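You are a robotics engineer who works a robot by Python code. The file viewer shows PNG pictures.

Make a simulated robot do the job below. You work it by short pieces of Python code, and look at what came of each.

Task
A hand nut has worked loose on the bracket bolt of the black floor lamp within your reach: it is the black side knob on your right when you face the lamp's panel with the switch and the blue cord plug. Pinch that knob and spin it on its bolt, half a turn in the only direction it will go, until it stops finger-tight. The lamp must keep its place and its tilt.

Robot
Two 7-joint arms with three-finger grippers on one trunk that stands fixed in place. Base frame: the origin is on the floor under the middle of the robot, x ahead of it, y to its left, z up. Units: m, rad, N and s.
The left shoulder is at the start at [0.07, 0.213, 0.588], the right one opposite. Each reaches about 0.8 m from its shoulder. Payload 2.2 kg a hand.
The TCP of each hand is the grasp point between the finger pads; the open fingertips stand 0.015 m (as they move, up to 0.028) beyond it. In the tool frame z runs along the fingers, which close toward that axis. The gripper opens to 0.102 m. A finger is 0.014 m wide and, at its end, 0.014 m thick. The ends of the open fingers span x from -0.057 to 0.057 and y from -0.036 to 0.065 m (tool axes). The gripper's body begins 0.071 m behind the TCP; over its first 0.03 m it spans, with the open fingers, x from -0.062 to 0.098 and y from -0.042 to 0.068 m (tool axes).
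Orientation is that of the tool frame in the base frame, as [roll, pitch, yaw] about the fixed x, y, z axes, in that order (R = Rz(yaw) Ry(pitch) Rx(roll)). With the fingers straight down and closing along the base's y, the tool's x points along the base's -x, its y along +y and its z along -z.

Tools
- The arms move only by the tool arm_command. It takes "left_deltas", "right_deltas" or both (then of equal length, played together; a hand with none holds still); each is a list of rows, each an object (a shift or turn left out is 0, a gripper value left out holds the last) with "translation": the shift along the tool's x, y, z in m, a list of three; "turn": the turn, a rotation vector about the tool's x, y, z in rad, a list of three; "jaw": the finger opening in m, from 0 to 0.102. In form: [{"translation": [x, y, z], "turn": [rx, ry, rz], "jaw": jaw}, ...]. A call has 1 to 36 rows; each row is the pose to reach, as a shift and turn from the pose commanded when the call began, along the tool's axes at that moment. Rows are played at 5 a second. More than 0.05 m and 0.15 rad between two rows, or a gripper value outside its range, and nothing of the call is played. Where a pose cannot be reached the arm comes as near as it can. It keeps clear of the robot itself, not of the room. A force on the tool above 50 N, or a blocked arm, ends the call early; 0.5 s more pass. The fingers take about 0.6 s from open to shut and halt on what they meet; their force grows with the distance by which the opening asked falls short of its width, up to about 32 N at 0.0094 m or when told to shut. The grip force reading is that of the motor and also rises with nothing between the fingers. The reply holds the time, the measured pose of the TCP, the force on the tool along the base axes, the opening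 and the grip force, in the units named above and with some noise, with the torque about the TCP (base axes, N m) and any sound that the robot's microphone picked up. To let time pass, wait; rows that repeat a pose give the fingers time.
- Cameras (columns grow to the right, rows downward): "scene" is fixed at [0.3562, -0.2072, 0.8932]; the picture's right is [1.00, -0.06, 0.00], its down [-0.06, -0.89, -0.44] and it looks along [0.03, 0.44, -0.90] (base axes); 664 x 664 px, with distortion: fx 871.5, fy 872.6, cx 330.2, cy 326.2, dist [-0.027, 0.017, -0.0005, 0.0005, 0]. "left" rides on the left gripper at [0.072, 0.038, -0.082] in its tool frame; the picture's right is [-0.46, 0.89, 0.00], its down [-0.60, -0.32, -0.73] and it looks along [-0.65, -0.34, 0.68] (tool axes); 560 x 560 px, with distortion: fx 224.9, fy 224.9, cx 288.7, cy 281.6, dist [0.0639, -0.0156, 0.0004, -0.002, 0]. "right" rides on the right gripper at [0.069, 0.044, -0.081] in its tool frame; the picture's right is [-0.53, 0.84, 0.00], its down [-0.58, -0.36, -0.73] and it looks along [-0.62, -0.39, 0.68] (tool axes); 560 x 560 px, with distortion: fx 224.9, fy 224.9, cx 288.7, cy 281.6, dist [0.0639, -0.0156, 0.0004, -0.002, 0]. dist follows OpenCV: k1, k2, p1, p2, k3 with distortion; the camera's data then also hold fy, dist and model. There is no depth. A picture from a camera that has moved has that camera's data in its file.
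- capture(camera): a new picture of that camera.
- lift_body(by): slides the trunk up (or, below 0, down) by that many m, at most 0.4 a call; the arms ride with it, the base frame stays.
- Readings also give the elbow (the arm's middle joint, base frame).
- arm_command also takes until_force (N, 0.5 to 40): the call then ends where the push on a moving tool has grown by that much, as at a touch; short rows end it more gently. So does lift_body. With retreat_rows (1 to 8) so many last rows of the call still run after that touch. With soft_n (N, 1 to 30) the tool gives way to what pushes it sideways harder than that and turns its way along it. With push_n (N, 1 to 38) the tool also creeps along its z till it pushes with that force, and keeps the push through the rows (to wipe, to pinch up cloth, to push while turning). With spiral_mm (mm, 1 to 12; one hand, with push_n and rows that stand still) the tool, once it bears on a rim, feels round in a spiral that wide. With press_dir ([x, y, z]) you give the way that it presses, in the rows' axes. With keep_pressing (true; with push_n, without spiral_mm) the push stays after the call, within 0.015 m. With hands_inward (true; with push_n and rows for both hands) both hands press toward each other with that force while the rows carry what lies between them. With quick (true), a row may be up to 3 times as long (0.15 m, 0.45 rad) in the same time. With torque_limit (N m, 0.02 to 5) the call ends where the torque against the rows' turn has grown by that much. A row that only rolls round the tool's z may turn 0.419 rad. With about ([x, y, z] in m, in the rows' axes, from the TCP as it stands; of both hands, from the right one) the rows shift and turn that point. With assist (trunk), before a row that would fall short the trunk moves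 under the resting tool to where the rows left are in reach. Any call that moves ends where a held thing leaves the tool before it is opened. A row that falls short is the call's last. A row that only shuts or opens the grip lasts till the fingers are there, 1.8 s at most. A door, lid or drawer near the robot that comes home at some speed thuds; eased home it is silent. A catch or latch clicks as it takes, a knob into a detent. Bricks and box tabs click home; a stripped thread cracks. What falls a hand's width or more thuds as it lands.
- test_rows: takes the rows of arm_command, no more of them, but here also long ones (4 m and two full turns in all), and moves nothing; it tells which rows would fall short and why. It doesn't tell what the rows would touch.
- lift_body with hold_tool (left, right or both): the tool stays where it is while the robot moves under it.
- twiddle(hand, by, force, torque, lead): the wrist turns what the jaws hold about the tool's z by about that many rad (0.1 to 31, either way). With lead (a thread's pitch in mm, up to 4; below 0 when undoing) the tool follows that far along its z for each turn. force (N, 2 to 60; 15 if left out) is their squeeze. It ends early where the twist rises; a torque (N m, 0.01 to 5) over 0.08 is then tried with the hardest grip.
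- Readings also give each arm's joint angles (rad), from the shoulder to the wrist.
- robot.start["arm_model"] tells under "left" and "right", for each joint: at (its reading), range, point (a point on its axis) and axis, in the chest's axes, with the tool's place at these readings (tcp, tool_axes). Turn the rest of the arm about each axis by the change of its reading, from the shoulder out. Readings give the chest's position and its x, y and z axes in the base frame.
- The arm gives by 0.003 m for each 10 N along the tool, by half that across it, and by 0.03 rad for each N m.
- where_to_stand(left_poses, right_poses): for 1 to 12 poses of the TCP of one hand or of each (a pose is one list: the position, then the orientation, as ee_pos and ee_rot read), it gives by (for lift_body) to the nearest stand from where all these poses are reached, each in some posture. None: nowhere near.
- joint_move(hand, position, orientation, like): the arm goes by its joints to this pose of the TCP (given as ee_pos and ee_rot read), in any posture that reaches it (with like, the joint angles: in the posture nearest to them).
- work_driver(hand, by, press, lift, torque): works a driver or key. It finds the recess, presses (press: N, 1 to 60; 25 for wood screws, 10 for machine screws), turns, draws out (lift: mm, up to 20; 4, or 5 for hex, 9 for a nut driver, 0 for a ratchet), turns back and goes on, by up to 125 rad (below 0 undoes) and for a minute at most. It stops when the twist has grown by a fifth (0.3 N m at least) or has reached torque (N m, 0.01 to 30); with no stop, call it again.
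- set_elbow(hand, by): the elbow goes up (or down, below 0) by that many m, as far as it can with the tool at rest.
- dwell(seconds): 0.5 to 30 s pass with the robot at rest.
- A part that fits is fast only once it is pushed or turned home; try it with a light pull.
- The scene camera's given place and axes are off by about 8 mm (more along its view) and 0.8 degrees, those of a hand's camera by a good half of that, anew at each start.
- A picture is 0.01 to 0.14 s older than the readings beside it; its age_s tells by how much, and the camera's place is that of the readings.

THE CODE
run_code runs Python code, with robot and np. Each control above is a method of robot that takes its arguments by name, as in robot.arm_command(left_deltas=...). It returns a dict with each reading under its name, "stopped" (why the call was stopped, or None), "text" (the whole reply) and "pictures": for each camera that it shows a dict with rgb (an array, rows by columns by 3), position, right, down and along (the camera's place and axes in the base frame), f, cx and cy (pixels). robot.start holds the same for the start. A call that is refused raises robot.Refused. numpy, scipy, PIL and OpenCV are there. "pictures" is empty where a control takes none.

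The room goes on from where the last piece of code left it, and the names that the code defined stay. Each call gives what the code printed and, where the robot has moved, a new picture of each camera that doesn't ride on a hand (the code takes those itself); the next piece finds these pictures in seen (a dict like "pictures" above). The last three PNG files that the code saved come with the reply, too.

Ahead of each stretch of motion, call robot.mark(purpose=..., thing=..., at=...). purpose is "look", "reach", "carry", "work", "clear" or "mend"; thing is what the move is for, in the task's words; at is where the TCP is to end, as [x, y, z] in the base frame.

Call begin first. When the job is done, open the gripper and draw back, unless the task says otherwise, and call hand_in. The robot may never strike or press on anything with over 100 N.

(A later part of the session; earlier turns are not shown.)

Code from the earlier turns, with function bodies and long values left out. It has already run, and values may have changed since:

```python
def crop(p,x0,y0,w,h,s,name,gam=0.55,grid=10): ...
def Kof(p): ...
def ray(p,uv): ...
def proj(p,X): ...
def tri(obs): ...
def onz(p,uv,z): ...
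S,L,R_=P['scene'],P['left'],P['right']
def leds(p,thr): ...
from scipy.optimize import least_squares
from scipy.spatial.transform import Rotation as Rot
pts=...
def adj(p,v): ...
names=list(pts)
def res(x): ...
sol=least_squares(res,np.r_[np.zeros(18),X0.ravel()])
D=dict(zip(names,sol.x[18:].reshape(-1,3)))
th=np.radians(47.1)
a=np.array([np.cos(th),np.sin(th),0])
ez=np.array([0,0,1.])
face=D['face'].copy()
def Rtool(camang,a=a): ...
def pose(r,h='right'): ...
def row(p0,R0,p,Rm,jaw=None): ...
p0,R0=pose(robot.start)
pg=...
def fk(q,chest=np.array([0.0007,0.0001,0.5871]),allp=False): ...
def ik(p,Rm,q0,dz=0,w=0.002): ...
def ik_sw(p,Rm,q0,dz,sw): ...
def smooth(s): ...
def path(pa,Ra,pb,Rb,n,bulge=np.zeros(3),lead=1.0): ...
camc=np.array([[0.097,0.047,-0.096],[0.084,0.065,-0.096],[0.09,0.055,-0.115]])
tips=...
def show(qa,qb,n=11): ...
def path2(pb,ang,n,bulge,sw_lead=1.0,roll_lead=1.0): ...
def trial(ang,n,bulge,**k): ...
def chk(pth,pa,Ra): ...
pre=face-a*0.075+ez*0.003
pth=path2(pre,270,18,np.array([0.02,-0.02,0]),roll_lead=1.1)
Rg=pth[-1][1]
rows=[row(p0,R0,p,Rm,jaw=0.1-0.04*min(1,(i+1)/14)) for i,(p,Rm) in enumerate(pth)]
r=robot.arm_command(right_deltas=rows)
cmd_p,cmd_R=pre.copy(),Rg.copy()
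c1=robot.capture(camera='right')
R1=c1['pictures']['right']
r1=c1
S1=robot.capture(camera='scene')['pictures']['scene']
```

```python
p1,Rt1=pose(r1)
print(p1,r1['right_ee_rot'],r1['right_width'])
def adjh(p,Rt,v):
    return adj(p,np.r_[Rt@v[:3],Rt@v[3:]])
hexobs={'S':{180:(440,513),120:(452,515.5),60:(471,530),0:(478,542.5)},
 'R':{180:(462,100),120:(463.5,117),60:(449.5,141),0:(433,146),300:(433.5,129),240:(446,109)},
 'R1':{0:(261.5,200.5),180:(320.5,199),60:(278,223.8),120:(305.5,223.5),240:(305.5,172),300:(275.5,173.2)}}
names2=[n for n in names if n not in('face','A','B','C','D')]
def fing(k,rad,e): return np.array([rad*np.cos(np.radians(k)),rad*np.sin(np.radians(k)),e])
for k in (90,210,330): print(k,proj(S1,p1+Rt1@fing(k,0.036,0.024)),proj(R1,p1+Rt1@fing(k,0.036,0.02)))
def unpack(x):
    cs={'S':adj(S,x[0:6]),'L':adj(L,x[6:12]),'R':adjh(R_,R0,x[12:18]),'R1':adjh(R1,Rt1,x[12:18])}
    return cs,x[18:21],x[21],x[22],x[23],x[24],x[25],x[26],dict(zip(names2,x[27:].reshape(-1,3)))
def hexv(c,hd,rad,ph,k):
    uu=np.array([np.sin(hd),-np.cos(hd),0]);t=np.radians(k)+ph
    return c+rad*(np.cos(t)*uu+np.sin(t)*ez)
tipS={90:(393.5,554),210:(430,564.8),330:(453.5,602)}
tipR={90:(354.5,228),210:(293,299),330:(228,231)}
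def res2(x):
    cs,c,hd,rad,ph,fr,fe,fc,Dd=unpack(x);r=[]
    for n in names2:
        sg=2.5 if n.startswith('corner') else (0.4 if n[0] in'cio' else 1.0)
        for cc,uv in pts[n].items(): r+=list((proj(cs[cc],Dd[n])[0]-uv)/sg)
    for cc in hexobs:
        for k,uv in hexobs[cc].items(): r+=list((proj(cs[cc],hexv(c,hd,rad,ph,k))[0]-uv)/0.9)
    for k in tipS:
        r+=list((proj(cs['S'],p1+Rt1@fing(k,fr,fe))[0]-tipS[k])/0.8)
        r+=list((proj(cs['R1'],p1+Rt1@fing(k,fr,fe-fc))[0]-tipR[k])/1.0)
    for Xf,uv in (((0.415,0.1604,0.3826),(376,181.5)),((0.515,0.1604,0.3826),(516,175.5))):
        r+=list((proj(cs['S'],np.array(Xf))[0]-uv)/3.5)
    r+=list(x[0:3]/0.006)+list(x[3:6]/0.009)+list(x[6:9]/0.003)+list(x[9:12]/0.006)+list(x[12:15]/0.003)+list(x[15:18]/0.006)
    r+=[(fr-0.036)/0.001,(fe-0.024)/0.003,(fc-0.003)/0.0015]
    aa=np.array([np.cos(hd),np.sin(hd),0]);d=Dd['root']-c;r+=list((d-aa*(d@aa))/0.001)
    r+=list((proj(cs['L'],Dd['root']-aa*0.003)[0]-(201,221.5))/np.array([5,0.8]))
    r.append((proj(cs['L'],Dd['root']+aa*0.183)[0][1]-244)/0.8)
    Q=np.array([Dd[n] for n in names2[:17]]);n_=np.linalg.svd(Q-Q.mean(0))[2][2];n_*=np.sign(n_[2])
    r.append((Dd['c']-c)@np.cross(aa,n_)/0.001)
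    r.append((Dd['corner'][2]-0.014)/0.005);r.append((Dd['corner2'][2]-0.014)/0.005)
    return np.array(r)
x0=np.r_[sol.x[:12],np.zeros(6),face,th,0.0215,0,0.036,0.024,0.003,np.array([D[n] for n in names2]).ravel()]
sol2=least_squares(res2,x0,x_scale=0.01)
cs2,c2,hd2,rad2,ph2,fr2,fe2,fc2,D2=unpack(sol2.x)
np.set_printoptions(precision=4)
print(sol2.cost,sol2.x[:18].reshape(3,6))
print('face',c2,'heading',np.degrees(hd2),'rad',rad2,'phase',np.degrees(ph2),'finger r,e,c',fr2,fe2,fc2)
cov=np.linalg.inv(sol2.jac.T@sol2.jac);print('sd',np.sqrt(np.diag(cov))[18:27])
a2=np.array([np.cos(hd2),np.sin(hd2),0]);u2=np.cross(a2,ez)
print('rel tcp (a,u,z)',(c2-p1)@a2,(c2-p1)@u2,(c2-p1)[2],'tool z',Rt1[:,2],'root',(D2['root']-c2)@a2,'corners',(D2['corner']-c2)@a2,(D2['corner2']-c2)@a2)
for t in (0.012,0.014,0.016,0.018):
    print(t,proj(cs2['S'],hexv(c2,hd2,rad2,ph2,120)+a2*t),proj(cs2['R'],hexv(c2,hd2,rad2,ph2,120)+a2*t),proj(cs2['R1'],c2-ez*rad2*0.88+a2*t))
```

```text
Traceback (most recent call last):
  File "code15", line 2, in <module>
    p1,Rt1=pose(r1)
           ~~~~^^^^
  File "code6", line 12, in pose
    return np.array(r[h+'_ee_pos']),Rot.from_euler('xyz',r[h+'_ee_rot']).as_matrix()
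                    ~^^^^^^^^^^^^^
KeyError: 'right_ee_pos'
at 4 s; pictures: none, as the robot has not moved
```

```python
r1=r
p1,Rt1=pose(r1)
print(p1,r1['right_ee_rot'],r1['right_width'])
print('cam in tool',Rt1.T@(R1['position']-p1),R0.T@(R_['position']-p0),Rt1.T@R1['along'],R0.T@R_['along'])
def adjh(p,Rt,v):
    return adj(p,np.r_[Rt@v[:3],Rt@v[3:]])
hexobs={'S':{180:(440,513),120:(452,515.5),60:(471,530),0:(478,542.5)},
 'R':{180:(462,100),120:(463.5,117),60:(449.5,141),0:(433,146),300:(433.5,129),240:(446,109)},
 'R1':{0:(261.5,200.5),180:(320.5,199),60:(278,223.8),120:(305.5,223.5),240:(305.5,172),300:(275.5,173.2)}}
names2=[n for n in names if n not in('face','A','B','C','D')]
def fing(k,rad,e): return np.array([rad*np.cos(np.radians(k)),rad*np.sin(np.radians(k)),e])
for k in (90,210,330): print(k,proj(S1,p1+Rt1@fing(k,0.036,0.024)),proj(R1,p1+Rt1@fing(k,0.036,0.02)))
def unpack(x):
    cs={'S':adj(S,x[0:6]),'L':adj(L,x[6:12]),'R':adjh(R_,R0,x[12:18]),'R1':adjh(R1,Rt1,x[12:18])}
    return cs,x[18:21],x[21],x[22],x[23],x[24],x[25],x[26],dict(zip(names2,x[27:].reshape(-1,3)))
def hexv(c,hd,rad,ph,k):
    uu=np.array([np.sin(hd),-np.cos(hd),0]);t=np.radians(k)+ph
    return c+rad*(np.cos(t)*uu+np.sin(t)*ez)
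tipS={90:(393.5,554),210:(430,564.8),330:(453.5,602)}
tipR={90:(354.5,228),210:(293,299),330:(228,231)}
def res2(x):
    cs,c,hd,rad,ph,fr,fe,fc,Dd=unpack(x);r=[]
    for n in names2:
        sg=2.5 if n.startswith('corner') else (0.4 if n[0] in'cio' else 1.0)
        for cc,uv in pts[n].items(): r+=list((proj(cs[cc],Dd[n])[0]-uv)/sg)
    for cc in hexobs:
        for k,uv in hexobs[cc].items(): r+=list((proj(cs[cc],hexv(c,hd,rad,ph,k))[0]-uv)/0.9)
    for k in tipS:
        r+=list((proj(cs['S'],p1+Rt1@fing(k,fr,fe))[0]-tipS[k])/0.8)
        r+=list((proj(cs['R1'],p1+Rt1@fing(k,fr,fe-fc))[0]-tipR[k])/1.0)
    for Xf,uv in (((0.415,0.1604,0.3826),(376,181.5)),((0.515,0.1604,0.3826),(516,175.5))):
        r+=list((proj(cs['S'],np.array(Xf))[0]-uv)/3.5)
    r+=list(x[0:3]/0.006)+list(x[3:6]/0.009)+list(x[6:9]/0.003)+list(x[9:12]/0.006)+list(x[12:15]/0.003)+list(x[15:18]/0.006)
    r+=[(fr-0.036)/0.001,(fe-0.024)/0.003,(fc-0.003)/0.0015]
    aa=np.array([np.cos(hd),np.sin(hd),0]);d=Dd['root']-c;r+=list((d-aa*(d@aa))/0.001)
    r+=list((proj(cs['L'],Dd['root']-aa*0.003)[0]-(201,221.5))/np.array([5,0.8]))
    r.append((proj(cs['L'],Dd['root']+aa*0.183)[0][1]-244)/0.8)
    Q=np.array([Dd[n] for n in names2[:17]]);n_=np.linalg.svd(Q-Q.mean(0))[2][2];n_*=np.sign(n_[2])
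    r.append((Dd['c']-c)@np.cross(aa,n_)/0.001)
    r.append((Dd['corner'][2]-0.014)/0.005);r.append((Dd['corner2'][2]-0.014)/0.005)
    return np.array(r)
x0=np.r_[sol.x[:12],np.zeros(6),face,th,0.0215,0,0.036,0.024,0.003,np.array([D[n] for n in names2]).ravel()]
sol2=least_squares(res2,x0,x_scale=0.01)
cs2,c2,hd2,rad2,ph2,fr2,fe2,fc2,D2=unpack(sol2.x)
np.set_printoptions(precision=4)
print(sol2.cost,sol2.x[:18].reshape(3,6))
print('face',c2,'heading',np.degrees(hd2),'rad',rad2,'phase',np.degrees(ph2),'finger r,e,c',fr2,fe2,fc2)
cov=np.linalg.inv(sol2.jac.T@sol2.jac);print('sd',np.sqrt(np.diag(cov))[18:27])
a2=np.array([np.cos(hd2),np.sin(hd2),0]);u2=np.cross(a2,ez)
print('rel tcp (a,u,z)',(c2-p1)@a2,(c2-p1)@u2,(c2-p1)[2],'tool z',Rt1[:,2],'root',(D2['root']-c2)@a2,'corners',(D2['corner']-c2)@a2,(D2['corner2']-c2)@a2)
for t in (0.012,0.014,0.016,0.018):
    print(t,proj(cs2['S'],hexv(c2,hd2,rad2,ph2,120)+a2*t),proj(cs2['R'],hexv(c2,hd2,rad2,ph2,120)+a2*t),proj(cs2['R1'],c2-ez*rad2*0.88+a2*t))
```

```text
[ 0.432 -0.089  0.141] [-1.562, 1.045, -0.741] 0.0582
cam in tool [ 0.07   0.045 -0.08 ] [ 0.069  0.044 -0.081] [-0.617 -0.389  0.684] [-0.619 -0.39   0.681]
90 [[397.746 551.713]] [[347.049 223.753]]
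210 [[432.716 562.274]] [[289.784 293.735]]
330 [[455.672 598.09 ]] [[225.36  228.015]]
19.971554707248693 [[ 0.001   0.0026 -0.0009  0.0002 -0.0038 -0.    ]
 [-0.0006  0.002   0.0049  0.0009 -0.0018 -0.0038]
 [ 0.0017 -0.0018  0.0044 -0.002   0.0089 -0.0059]]
face [ 0.4835 -0.0323  0.1342] heading 46.92052080967395 rad 0.02085445073002152 phase -0.21569244450334887 finger r,e,c 0.037093158652453745 0.025009513604307438 0.00222654061999725
sd [0.0005 0.0008 0.0007 0.0073 0.0002 0.0104 0.0004 0.001  0.0013]
rel tcp (a,u,z) 0.0764983139237312 -0.0006977257831749517 -0.007142651496855695 tool z [0.6806 0.7326 0.0044] root 0.0409559035472811 corners 0.03388703159106921 0.028507336737582094
0.012 [[460.1452 504.7084]] [[473.9216 119.0827]] [[290.3585 165.4851]]
0.014 [[461.4997 502.9446]] [[475.6807 119.5057]] [[290.3361 164.3546]]
0.016 [[462.8518 501.184 ]] [[477.4365 119.9278]] [[290.314  163.2431]]
0.018 [[464.2014 499.4265]] [[479.1892 120.349 ]] [[290.2923 162.1499]]
at 4 s; pictures: none, as the robot has not moved
```

```python
Rg2=Rtool(270,a2)
pg2=c2-a2*0.0155
n=8;rows=[]
for i in range(1,n+1):
    s=i/n;e=0.5*s+0.5*smooth(s);l=smooth(min(1,s*1.8))
    d=pg2-cmd_p;da=a2*(d@a2)
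    rv=Rot.from_matrix(cmd_R.T@Rg2).as_rotvec()
    rows.append(row(cmd_p,cmd_R,cmd_p+da*e+(d-da)*l,cmd_R@Rot.from_rotvec(rv*l).as_matrix(),jaw=0.06-0.008*s))
t=robot.test_rows(right_deltas=rows+[row(cmd_p,cmd_R,pg2,Rg2@Rot.from_rotvec([0,0,k]).as_matrix()) for k in np.arange(0.3,3.61,0.3)])['text'];print(t)
if 'every row' in t:
    robot.mark(purpose='reach',thing='black side knob of the floor lamp',at=[float(v) for v in pg2])
    r2=robot.arm_command(right_deltas=rows,until_force=5)
    print(r2['text'])
    cmd_p,cmd_R=pg2.copy(),Rg2.copy()
    R2=robot.capture(camera='right')['pictures']['right'];S2=robot.capture(camera='scene')['pictures']['scene']
    crop(R2,200,170,180,180,6,'a.png',gam=0.55,grid=10)
    crop(S2,380,460,150,150,7,'b.png',gam=0.6,grid=10)
```

```text
right hand would fall short: row 19 (row 19: the arm would meet the robot's body; short by 0.0 m and 0.122 rad; another posture of the arm reaches the last pose; with assist the robot looks for a place from which the rows are in reach)
at 4 s; pictures: scene
```

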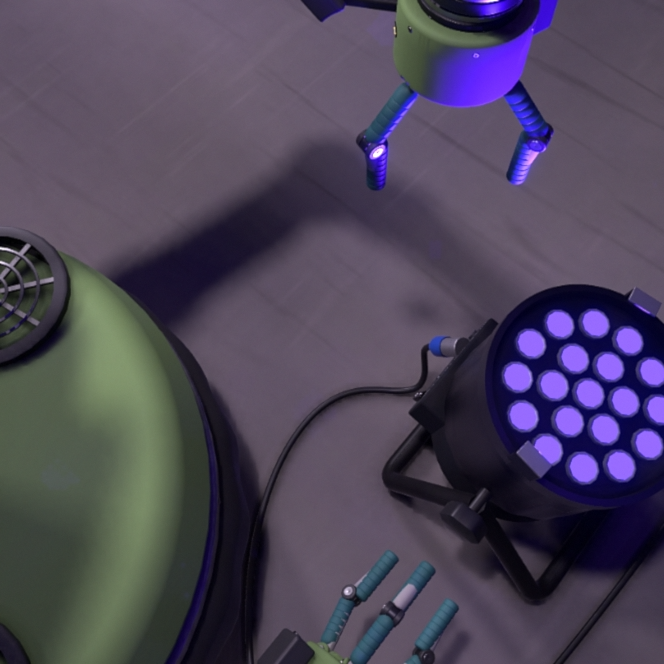

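```python
def tst(ks,Rg=Rg2,pre_rows=None):
    pr=pre_rows or [rows[3],rows[-1]]
    t=robot.test_rows(right_deltas=pr+[row(cmd_p,cmd_R,pg2,Rg@Rot.from_rotvec([0,0,k]).as_matrix()) for k in ks])['text'];print(np.round(ks,2),'(rows from %d)'%(len(pr)+1),t)
tst(np.r_[np.arange(0.2,2.81,0.2),np.arange(2.9,3.61,0.1)])
tst(np.arange(0.15,3.61,0.15))
tst(np.r_[np.arange(0.25,2.76,0.25),np.arange(2.85,3.61,0.05)])
tst(-np.arange(0.2,3.61,0.2))
```

```text
[0.2 0.4 0.6 0.8 1.  1.2 1.4 1.6 1.8 2.  2.2 2.4 2.6 2.8 2.9 3.  3.1 3.2 3.3 3.4 3.5 3.6] (rows from 3) right hand would fall short: row 20, 21 (row 20: the arm would meet the robot's body; short by 0.0 m and 0.209 rad; another posture of the arm reaches the last pose; with assist the robot looks for a place from which the rows are in reach)
[0.15 0.3  0.45 0.6  0.75 0.9  1.05 1.2  1.35 1.5  1.65 1.8  1.95 2.1  2.25 2.4  2.55 2.7  2.85 3.   3.15 3.3  3.45 3.6 ] (rows from 3) right hand would fall short: row 23, 24 (row 23: the arm would meet the robot's body; short by 0.0 m and 0.279 rad; another posture of the arm reaches the last pose; with assist the robot looks for a place from which the rows are in reach)
[0.25 0.5  0.75 1.   1.25 1.5  1.75 2.   2.25 2.5  2.75 2.85 2.9  2.95 3.   3.05 3.1  3.15 3.2  3.25 3.3  3.35 3.4  3.45 3.5  3.55 3.6 ] (rows from 3) right hand would fall short: row 20, 21, 22, 23, 24 (row 20: the arm would meet the robot's body; short by 0.0 m and 0.279 rad; another posture of the arm reaches the last pose; with assist the robot looks for a place from which the rows are in reach)
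[-0.2 -0.4 -0.6 -0.8 -1.  -1.2 -1.4 -1.6 -1.8 -2.  -2.2 -2.4 -2.6 -2.8 -3.  -3.2 -3.4 -3.6] (rows from 3) right hand would fall short: row 17 (row 17: the arm would meet the robot's body; short by 0.0 m and 0.14 rad; another posture of the arm reaches the last pose; with assist the robot looks for a place from which the rows are in reach)
at 4 s; pictures: scene
```

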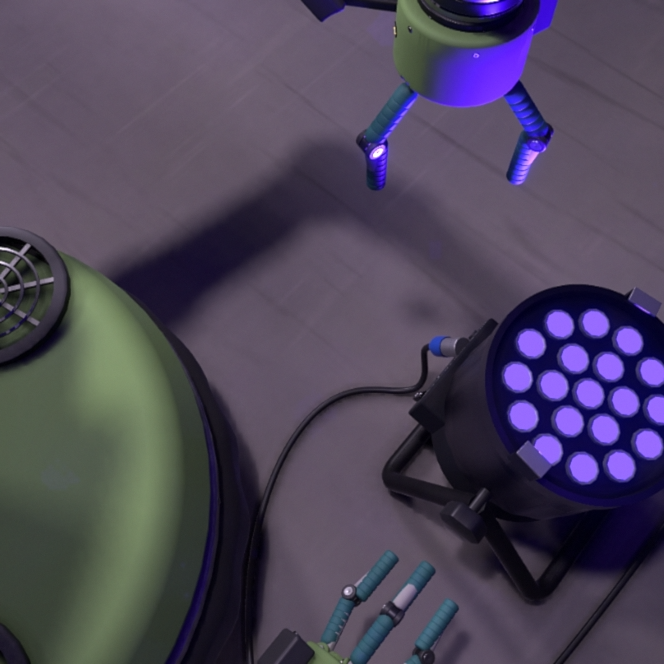

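```python
Rg2=Rtool(330,a2)
n=11;rows=[];pth=[]
for i in range(1,n+1):
    s=i/n;e=0.5*s+0.5*smooth(s);sl=min(1,s*1.25);l=0.6*sl+0.4*smooth(sl)
    d=pg2-cmd_p;da=a2*(d@a2)
    rv=Rot.from_matrix(cmd_R.T@Rg2).as_rotvec()
    pth.append((cmd_p+da*e+(d-da)*smooth(min(1,s*1.6)),cmd_R@Rot.from_rotvec(rv*l).as_matrix()))
    rows.append(row(cmd_p,cmd_R,*pth[-1],jaw=0.06-0.008*s))
print(chk(pth,cmd_p,cmd_R))
tst(np.arange(0.15,3.76,0.15),Rg2,rows)
tst(np.r_[np.arange(0.25,2.76,0.25),np.arange(2.9,3.51,0.05)],Rg2,rows)
```

```text
[0.007 0.142]
[0.15 0.3  0.45 0.6  0.75 0.9  1.05 1.2  1.35 1.5  1.65 1.8  1.95 2.1  2.25 2.4  2.55 2.7  2.85 3.   3.15 3.3  3.45 3.6  3.75] (rows from 12) every row is in reach
[0.25 0.5  0.75 1.   1.25 1.5  1.75 2.   2.25 2.5  2.75 2.9  2.95 3.   3.05 3.1  3.15 3.2  3.25 3.3  3.35 3.4  3.45 3.5 ] (rows from 12) every row is in reach
at 4 s; pictures: scene
```

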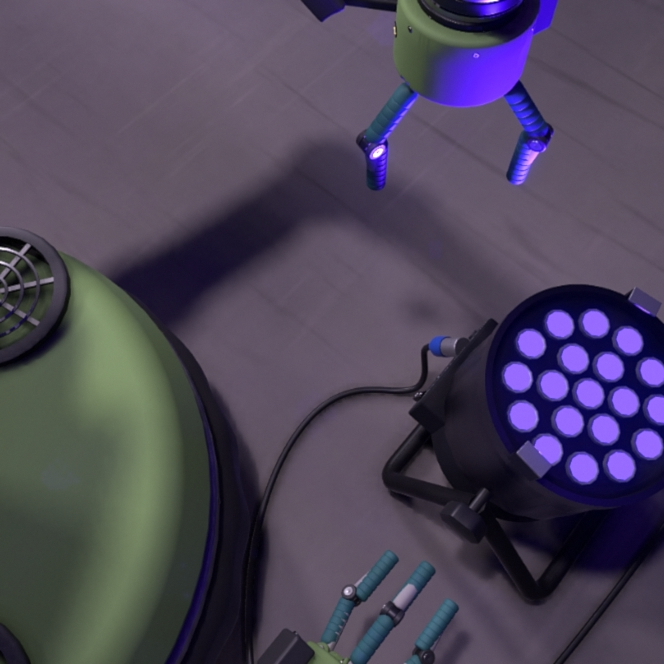

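```python
robot.mark(purpose='reach',thing='black side knob of the floor lamp',at=[float(v) for v in pg2])
r2=robot.arm_command(right_deltas=rows,until_force=6)
print(r2['text'])
cmd_p,cmd_R=pg2.copy(),Rg2.copy()
R2=robot.capture(camera='right')['pictures']['right'];S2=robot.capture(camera='scene')['pictures']['scene']
crop(R2,200,170,180,180,6,'a.png',gam=0.55,grid=10)
crop(S2,380,460,150,150,7,'b.png',gam=0.6,grid=10)
p2,Rt2=pose(r2);print(p2-pg2,Rot.from_matrix(Rg2.T@Rt2).as_rotvec())
q=adjh(R2,Rt2,sol2.x[12:18])
for k in range(0,360,60):print(k,proj(q,hexv(c2,hd2,rad2,ph2,k)))
```

```text
t: 7.7
left_ee_pos: [0.465, 0.1894, 0.3906]
left_ee_rot: [3.141, -0.001, -3.141]
left_force: [-0.5, -0.2, 0.5]
left_ft_torque: [0.0, 0.01, -0.01]
left_width: 0.1
left_grasp_force: 0.0
left_joint angles: [1.108, 0.684, -0.89, 1.848, 1.304, -2.011, 0.981]
left_elbow: [0.2988, 0.3861, 0.4946]
right_ee_pos: [0.4723, -0.0447, 0.1336]
right_ee_rot: [-1.571, -0.003, -0.751]
right_force: [-0.3, 0.5, -0.5]
right_ft_torque: [-0.01, -0.02, 0.0]
right_width: 0.0505
right_grasp_force: 0.2
right_joint angles: [0.152, 0.384, -0.81, 1.129, -0.007, 0.62, -1.194]
right_elbow: [0.1349, -0.3079, 0.3063]
right joints allow a turn about the tool's z of: [4.712, 0.0]
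trunk travel left (down, up): [-0.125, 0.815]
chest position: [0.0007, 0.0001, 0.5868]
chest axes: [[1.0, 0.0, 0.0], [0.0, 1.0, 0.0], [0.0, 0.0, 1.0]]
[-0.0007 -0.001  -0.0006] [-0.0002 -0.0009 -0.003 ]
0 [[269.8227 233.2926]]
60 [[253.8337 261.3524]]
120 [[275.0457 283.4206]]
180 [[309.2807 282.8897]]
240 [[329.6703 260.0297]]
300 [[312.2576 232.4516]]
at 8 s; pictures: scene, a.png, b.png
```

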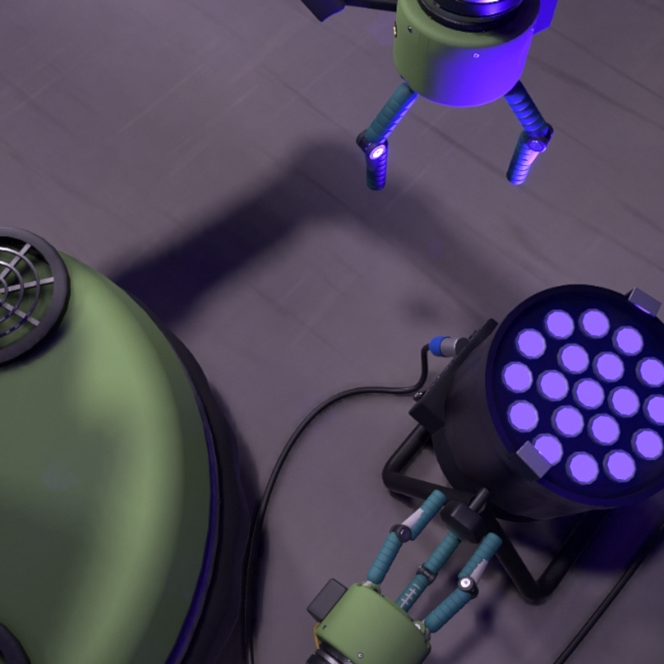

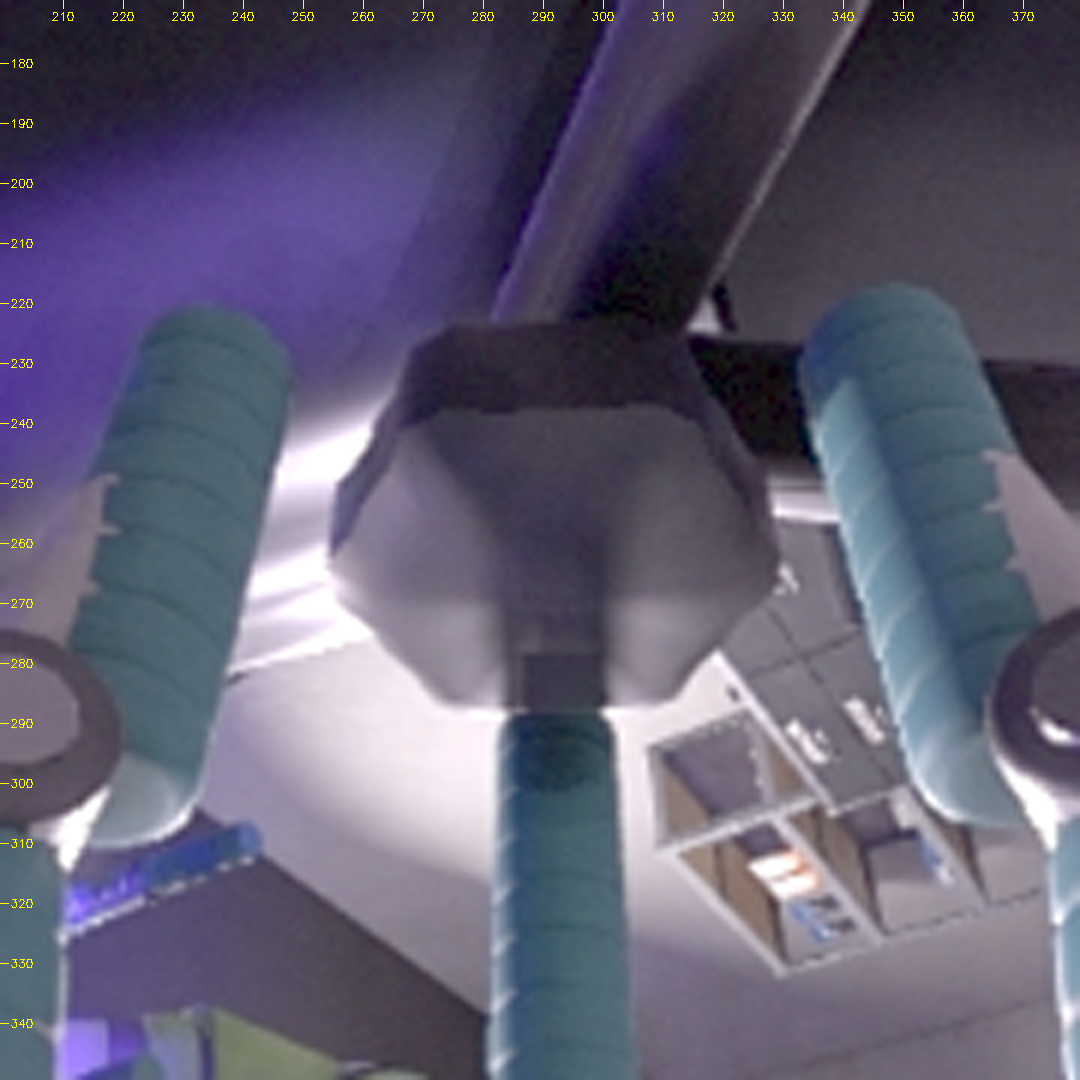

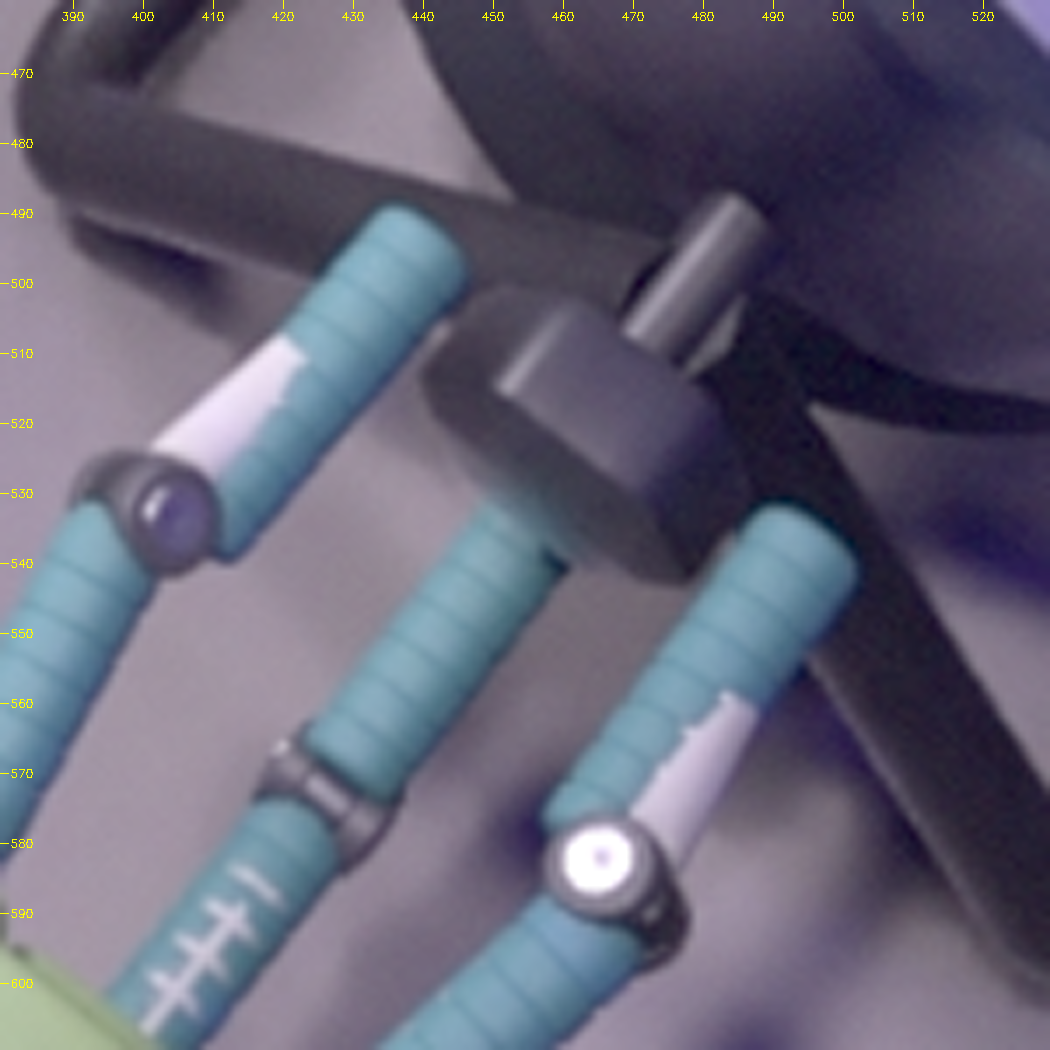

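```python
hex2={0:(269,238),60:(254.5,264),120:(275,286.5),180:(310.5,286),240:(329.5,262.5),300:(313,237)}
print('cam in tool',Rt2.T@(R2['position']-p2),Rt2.T@R2['along'])
for k in (90,210,330): print(k,proj(cs2['S'],p2+Rt2@fing(k,fr2-0.00385,fe2+0.001)),proj(q,p2+Rt2@fing(k,fr2-0.00385,fe2-fc2+0.001)))
tipS2={210:(441,493),330:(496.5,535.5)}
tipR2={90:(347.5,231),330:(235,234)}
def res3(y):
    x=y[:-1];de=y[-1]
    r=list(res2(x));cs,c,hd,rad,ph,fr,fe,fc,Dd=unpack(x)
    q=adjh(R2,Rt2,x[12:18])
    for k,uv in hex2.items(): r+=list((proj(q,hexv(c,hd,rad,ph,k))[0]-uv)/0.8)
    for k in tipS2: r+=list((proj(cs['S'],p2+Rt2@fing(k,fr-0.00385,fe+de))[0]-tipS2[k])/0.8)
    for k in tipR2: r+=list((proj(q,p2+Rt2@fing(k,fr-0.00385,fe+de-fc))[0]-tipR2[k])/1.0)
    r.append((de-0.001)/0.0005)
    return np.array(r)
sol3=least_squares(res3,np.r_[sol2.x,0.001],x_scale=0.01)
cs3,c3,hd3,rad3,ph3,fr3,fe3,fc3,D3=unpack(sol3.x[:-1])
print(sol3.cost,sol3.fun[-21:].round(1))
print('face',c3,'heading',np.degrees(hd3),'rad',rad3,'phase',np.degrees(ph3),'finger r,e,c',fr3,fe3,fc3,sol3.x[-1])
print('rel tcp (a,u,z)',(c3-p2)@a2,(c3-p2)@u2,(c3-p2)[2])
crop(R2,0,0,560,560,2,'a.png',gam=0.55,grid=40)
```

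```text
cam in tool [ 0.0682  0.0434 -0.0815] [-0.6171 -0.39    0.6834]
90 [[460.0695 529.1208]] [[347.8259 224.8725]]
210 [[440.9028 494.5548]] [[293.2928 290.3943]]
330 [[495.4954 536.5732]] [[235.8592 227.7869]]
52.356317530159195 [ 1.6 -1.4 -0.1  0.6  0.9 -0.5 -0.7 -0.6  1.   0.6 -0.3 -1.4  0.3  1.8 -1.   1.3 -0.2 -2.9 -0.1 -3.3 -1.5]
face [ 0.4831 -0.0324  0.1335] heading 46.89858330301156 rad 0.020629869193216393 phase 0.13287131195971758 finger r,e,c 0.036887093518108524 0.025508928562043325 0.0021872794528189055 0.0002604612531210229
rel tcp (a,u,z) 0.016347283942580615 -0.0004911213689118823 -0.0001032763050668184
at 8 s; pictures: a.png
```

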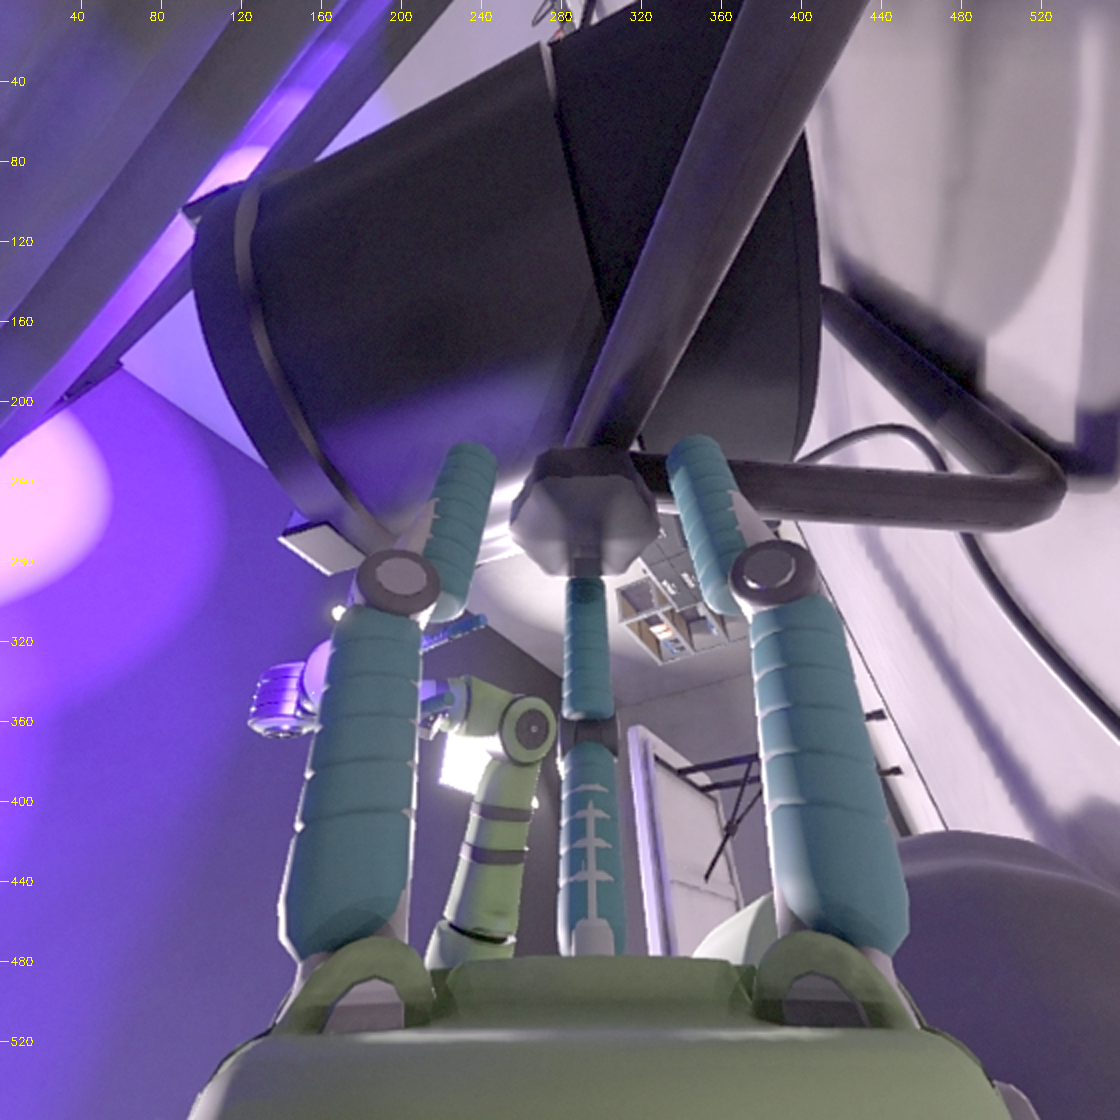

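```python
robot.mark(purpose='work',thing='black side knob of the floor lamp',at=[float(v) for v in pg2])
r3=robot.arm_command(right_deltas=[{'jaw':0.040},{'jaw':0.031},{'jaw':0.031}])
print(r3['text'])
R3=robot.capture(camera='right')['pictures']['right'];S3=robot.capture(camera='scene')['pictures']['scene']
crop(R3,200,170,180,180,6,'a.png',gam=0.55,grid=10)
crop(S3,380,460,150,150,7,'b.png',gam=0.6,grid=10)
def ledshift(Sn):
    A=np.array([l[:2] for l in leds(S,130) if 300<l[1]<480 and l[2]>400]);B=np.array([l[:2] for l in leds(Sn,130) if 300<l[1]<480 and l[2]>300])
    d=np.array([B[np.argmin(np.linalg.norm(B-x,axis=1))]-x for x in A]);return np.median(d,0),np.abs(d).max()
print(ledshift(S3))
```

```text
t: 9.3
left_ee_pos: [0.4651, 0.1894, 0.3905]
left_ee_rot: [3.141, -0.001, -3.141]
left_force: [0.0, -0.1, -0.1]
left_mean force: [0.03, 0.02, -0.11]
left_ft_torque: [0.02, 0.01, 0.0]
left_width: 0.1
left_grasp_force: 0.0
left_joint angles: [1.108, 0.684, -0.89, 1.848, 1.304, -2.011, 0.981]
left_elbow: [0.2988, 0.3861, 0.4946]
right_ee_pos: [0.473, -0.0448, 0.1341]
right_ee_rot: [-1.571, -0.003, -0.751]
right_force: [1.4, 1.4, -0.4]
right_mean force: [-0.13, 0.21, 0.03]
right_ft_torque: [-0.27, 0.08, -0.04]
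right_width: 0.0357
right_grasp_force: 18.9
right_joint angles: [0.152, 0.382, -0.81, 1.127, -0.009, 0.621, -1.196]
right_elbow: [0.1349, -0.3079, 0.3063]
right joints allow a turn about the tool's z of: [4.712, 0.0]
trunk travel left (down, up): [-0.125, 0.815]
chest position: [0.0009, 0.0001, 0.5867]
chest axes: [[1.0, 0.0, -0.0003], [0.0, 1.0, 0.0], [0.0003, 0.0, 1.0]]
(array([0., 0.]), np.float64(0.10000000000002274))
at 9 s; pictures: scene, a.png, b.png
```

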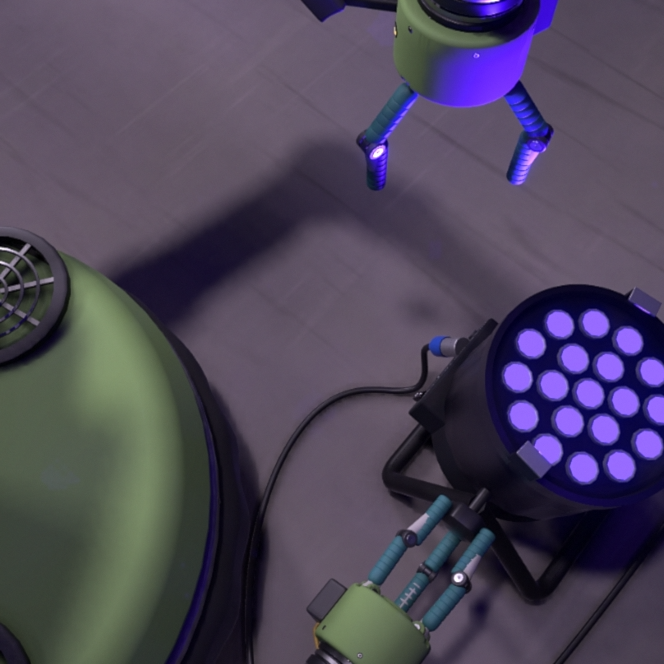

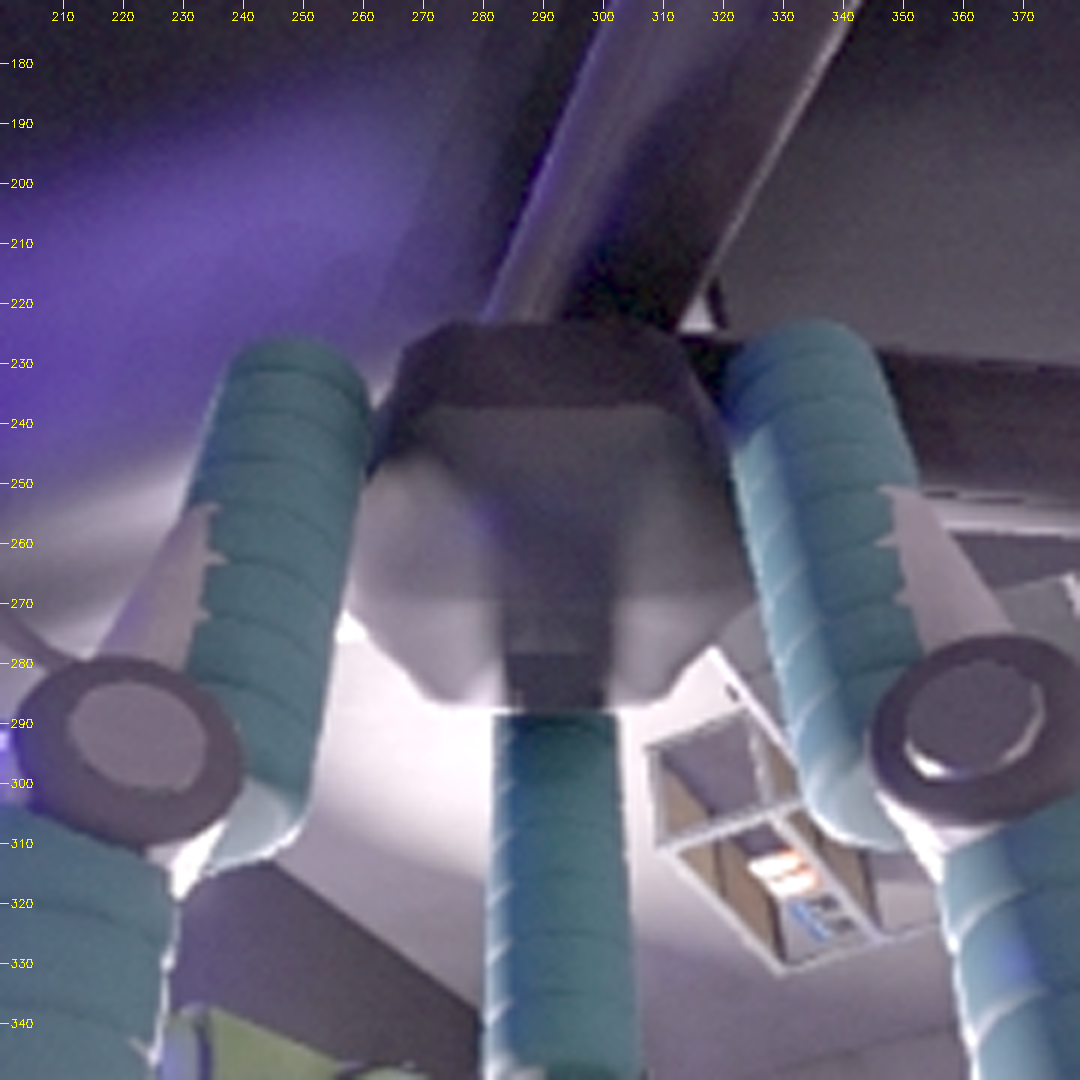

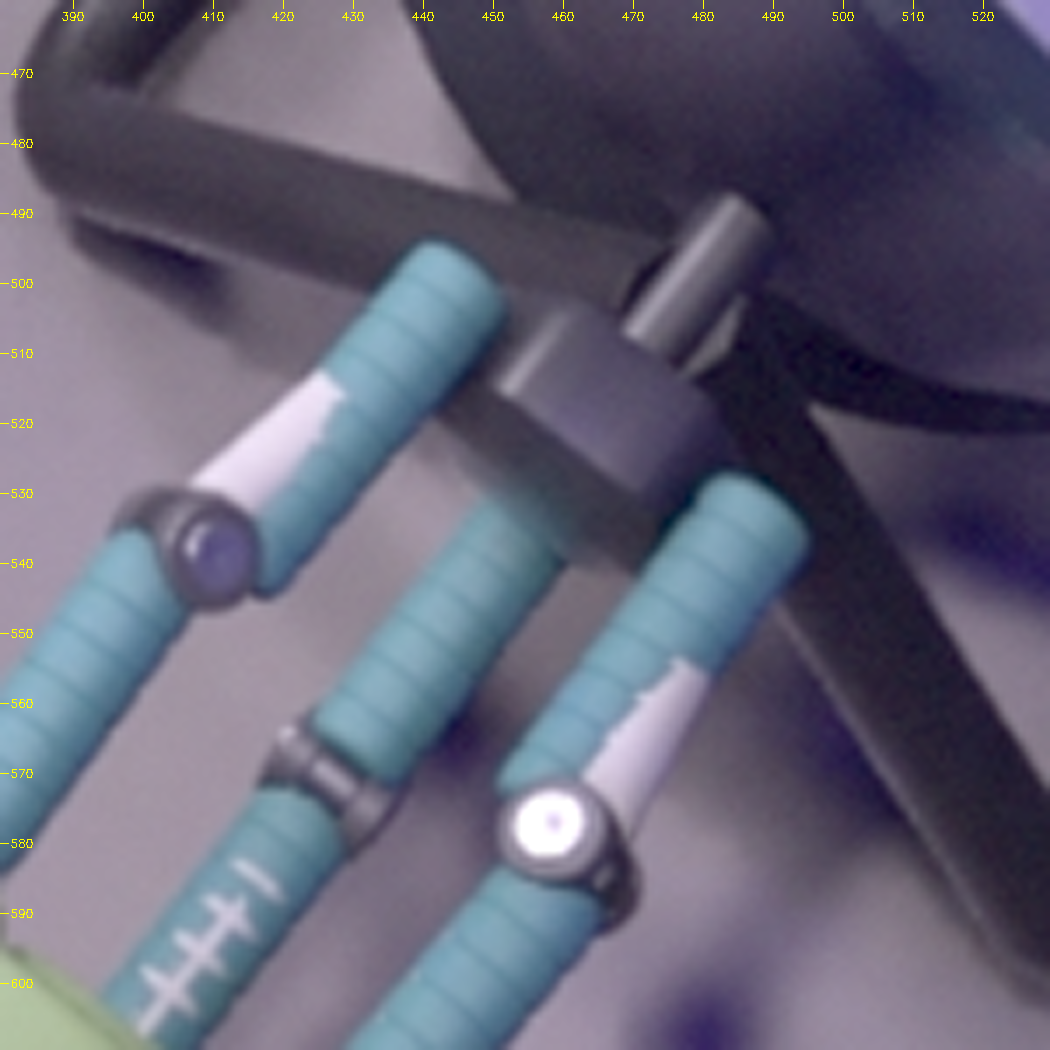

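```python
def roll_of(r):
    p,Rm=pose(r);return Rot.from_matrix(Rg2.T@Rm).as_rotvec(),p-pg2
def rep(r):
    rv,dp=roll_of(r);T=np.array(r['right_ft_torque'])
    print('stopped',r['stopped'],'roll',rv,'dp',dp,'F',r['right_force'],'T axial',round(T@a2,3),'T',T,'w',r['right_width'],r['right_grasp_force'],r['right_joint angles'])
robot.mark(purpose='work',thing='black side knob of the floor lamp',at=[float(v) for v in pg2])
r4=robot.arm_command(right_deltas=[{'turn':[0,0,k]} for k in (0.015,0.03,0.05,0.07,0.10,0.14,0.19,0.25)],torque_limit=0.25)
print(r4['text']);rep(r4)
R4=robot.capture(camera='right')['pictures']['right'];S4=robot.capture(camera='scene')['pictures']['scene']
crop(R4,200,170,180,180,6,'a.png',gam=0.55,grid=10)
crop(S4,380,460,150,150,7,'b.png',gam=0.6,grid=10)
print(ledshift(S4))
```

```text
t: 11.3
left_ee_pos: [0.4651, 0.1894, 0.3905]
left_ee_rot: [3.141, -0.001, -3.141]
left_force: [-0.8, 0.8, 0.1]
left_ft_torque: [0.01, 0.02, -0.02]
left_width: 0.1
left_grasp_force: 0.1
left_joint angles: [1.108, 0.684, -0.89, 1.848, 1.304, -2.011, 0.981]
left_elbow: [0.2988, 0.3861, 0.4946]
right_ee_pos: [0.4729, -0.0447, 0.1341]
right_ee_rot: [-1.573, 0.244, -0.748]
right_force: [-2.1, 1.6, 0.6]
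right_ft_torque: [-0.31, 0.18, -0.03]
right_width: 0.0357
right_grasp_force: 18.3
right_joint angles: [0.175, 0.401, -0.862, 1.126, 0.063, 0.623, -0.984]
right_elbow: [0.1385, -0.3118, 0.3102]
right joints allow a turn about the tool's z of: [4.538, -0.175]
trunk travel left (down, up): [-0.125, 0.815]
chest position: [0.0008, 0.0001, 0.5868]
chest axes: [[1.0, 0.0, -0.0003], [0.0, 1.0, 0.0], [0.0003, 0.0, 1.0]]
stopped None roll [-0.0027 -0.0041  0.244 ] dp [-0.0001 -0.001  -0.0001] F [-2.1, 1.6, 0.6] T axial -0.08 T [-0.31  0.18 -0.03] w 0.0357 18.3 [0.175, 0.401, -0.862, 1.126, 0.063, 0.623, -0.984]
(array([0., 0.]), np.float64(0.10000000000002274))
at 11 s; pictures: scene, a.png, b.png
```

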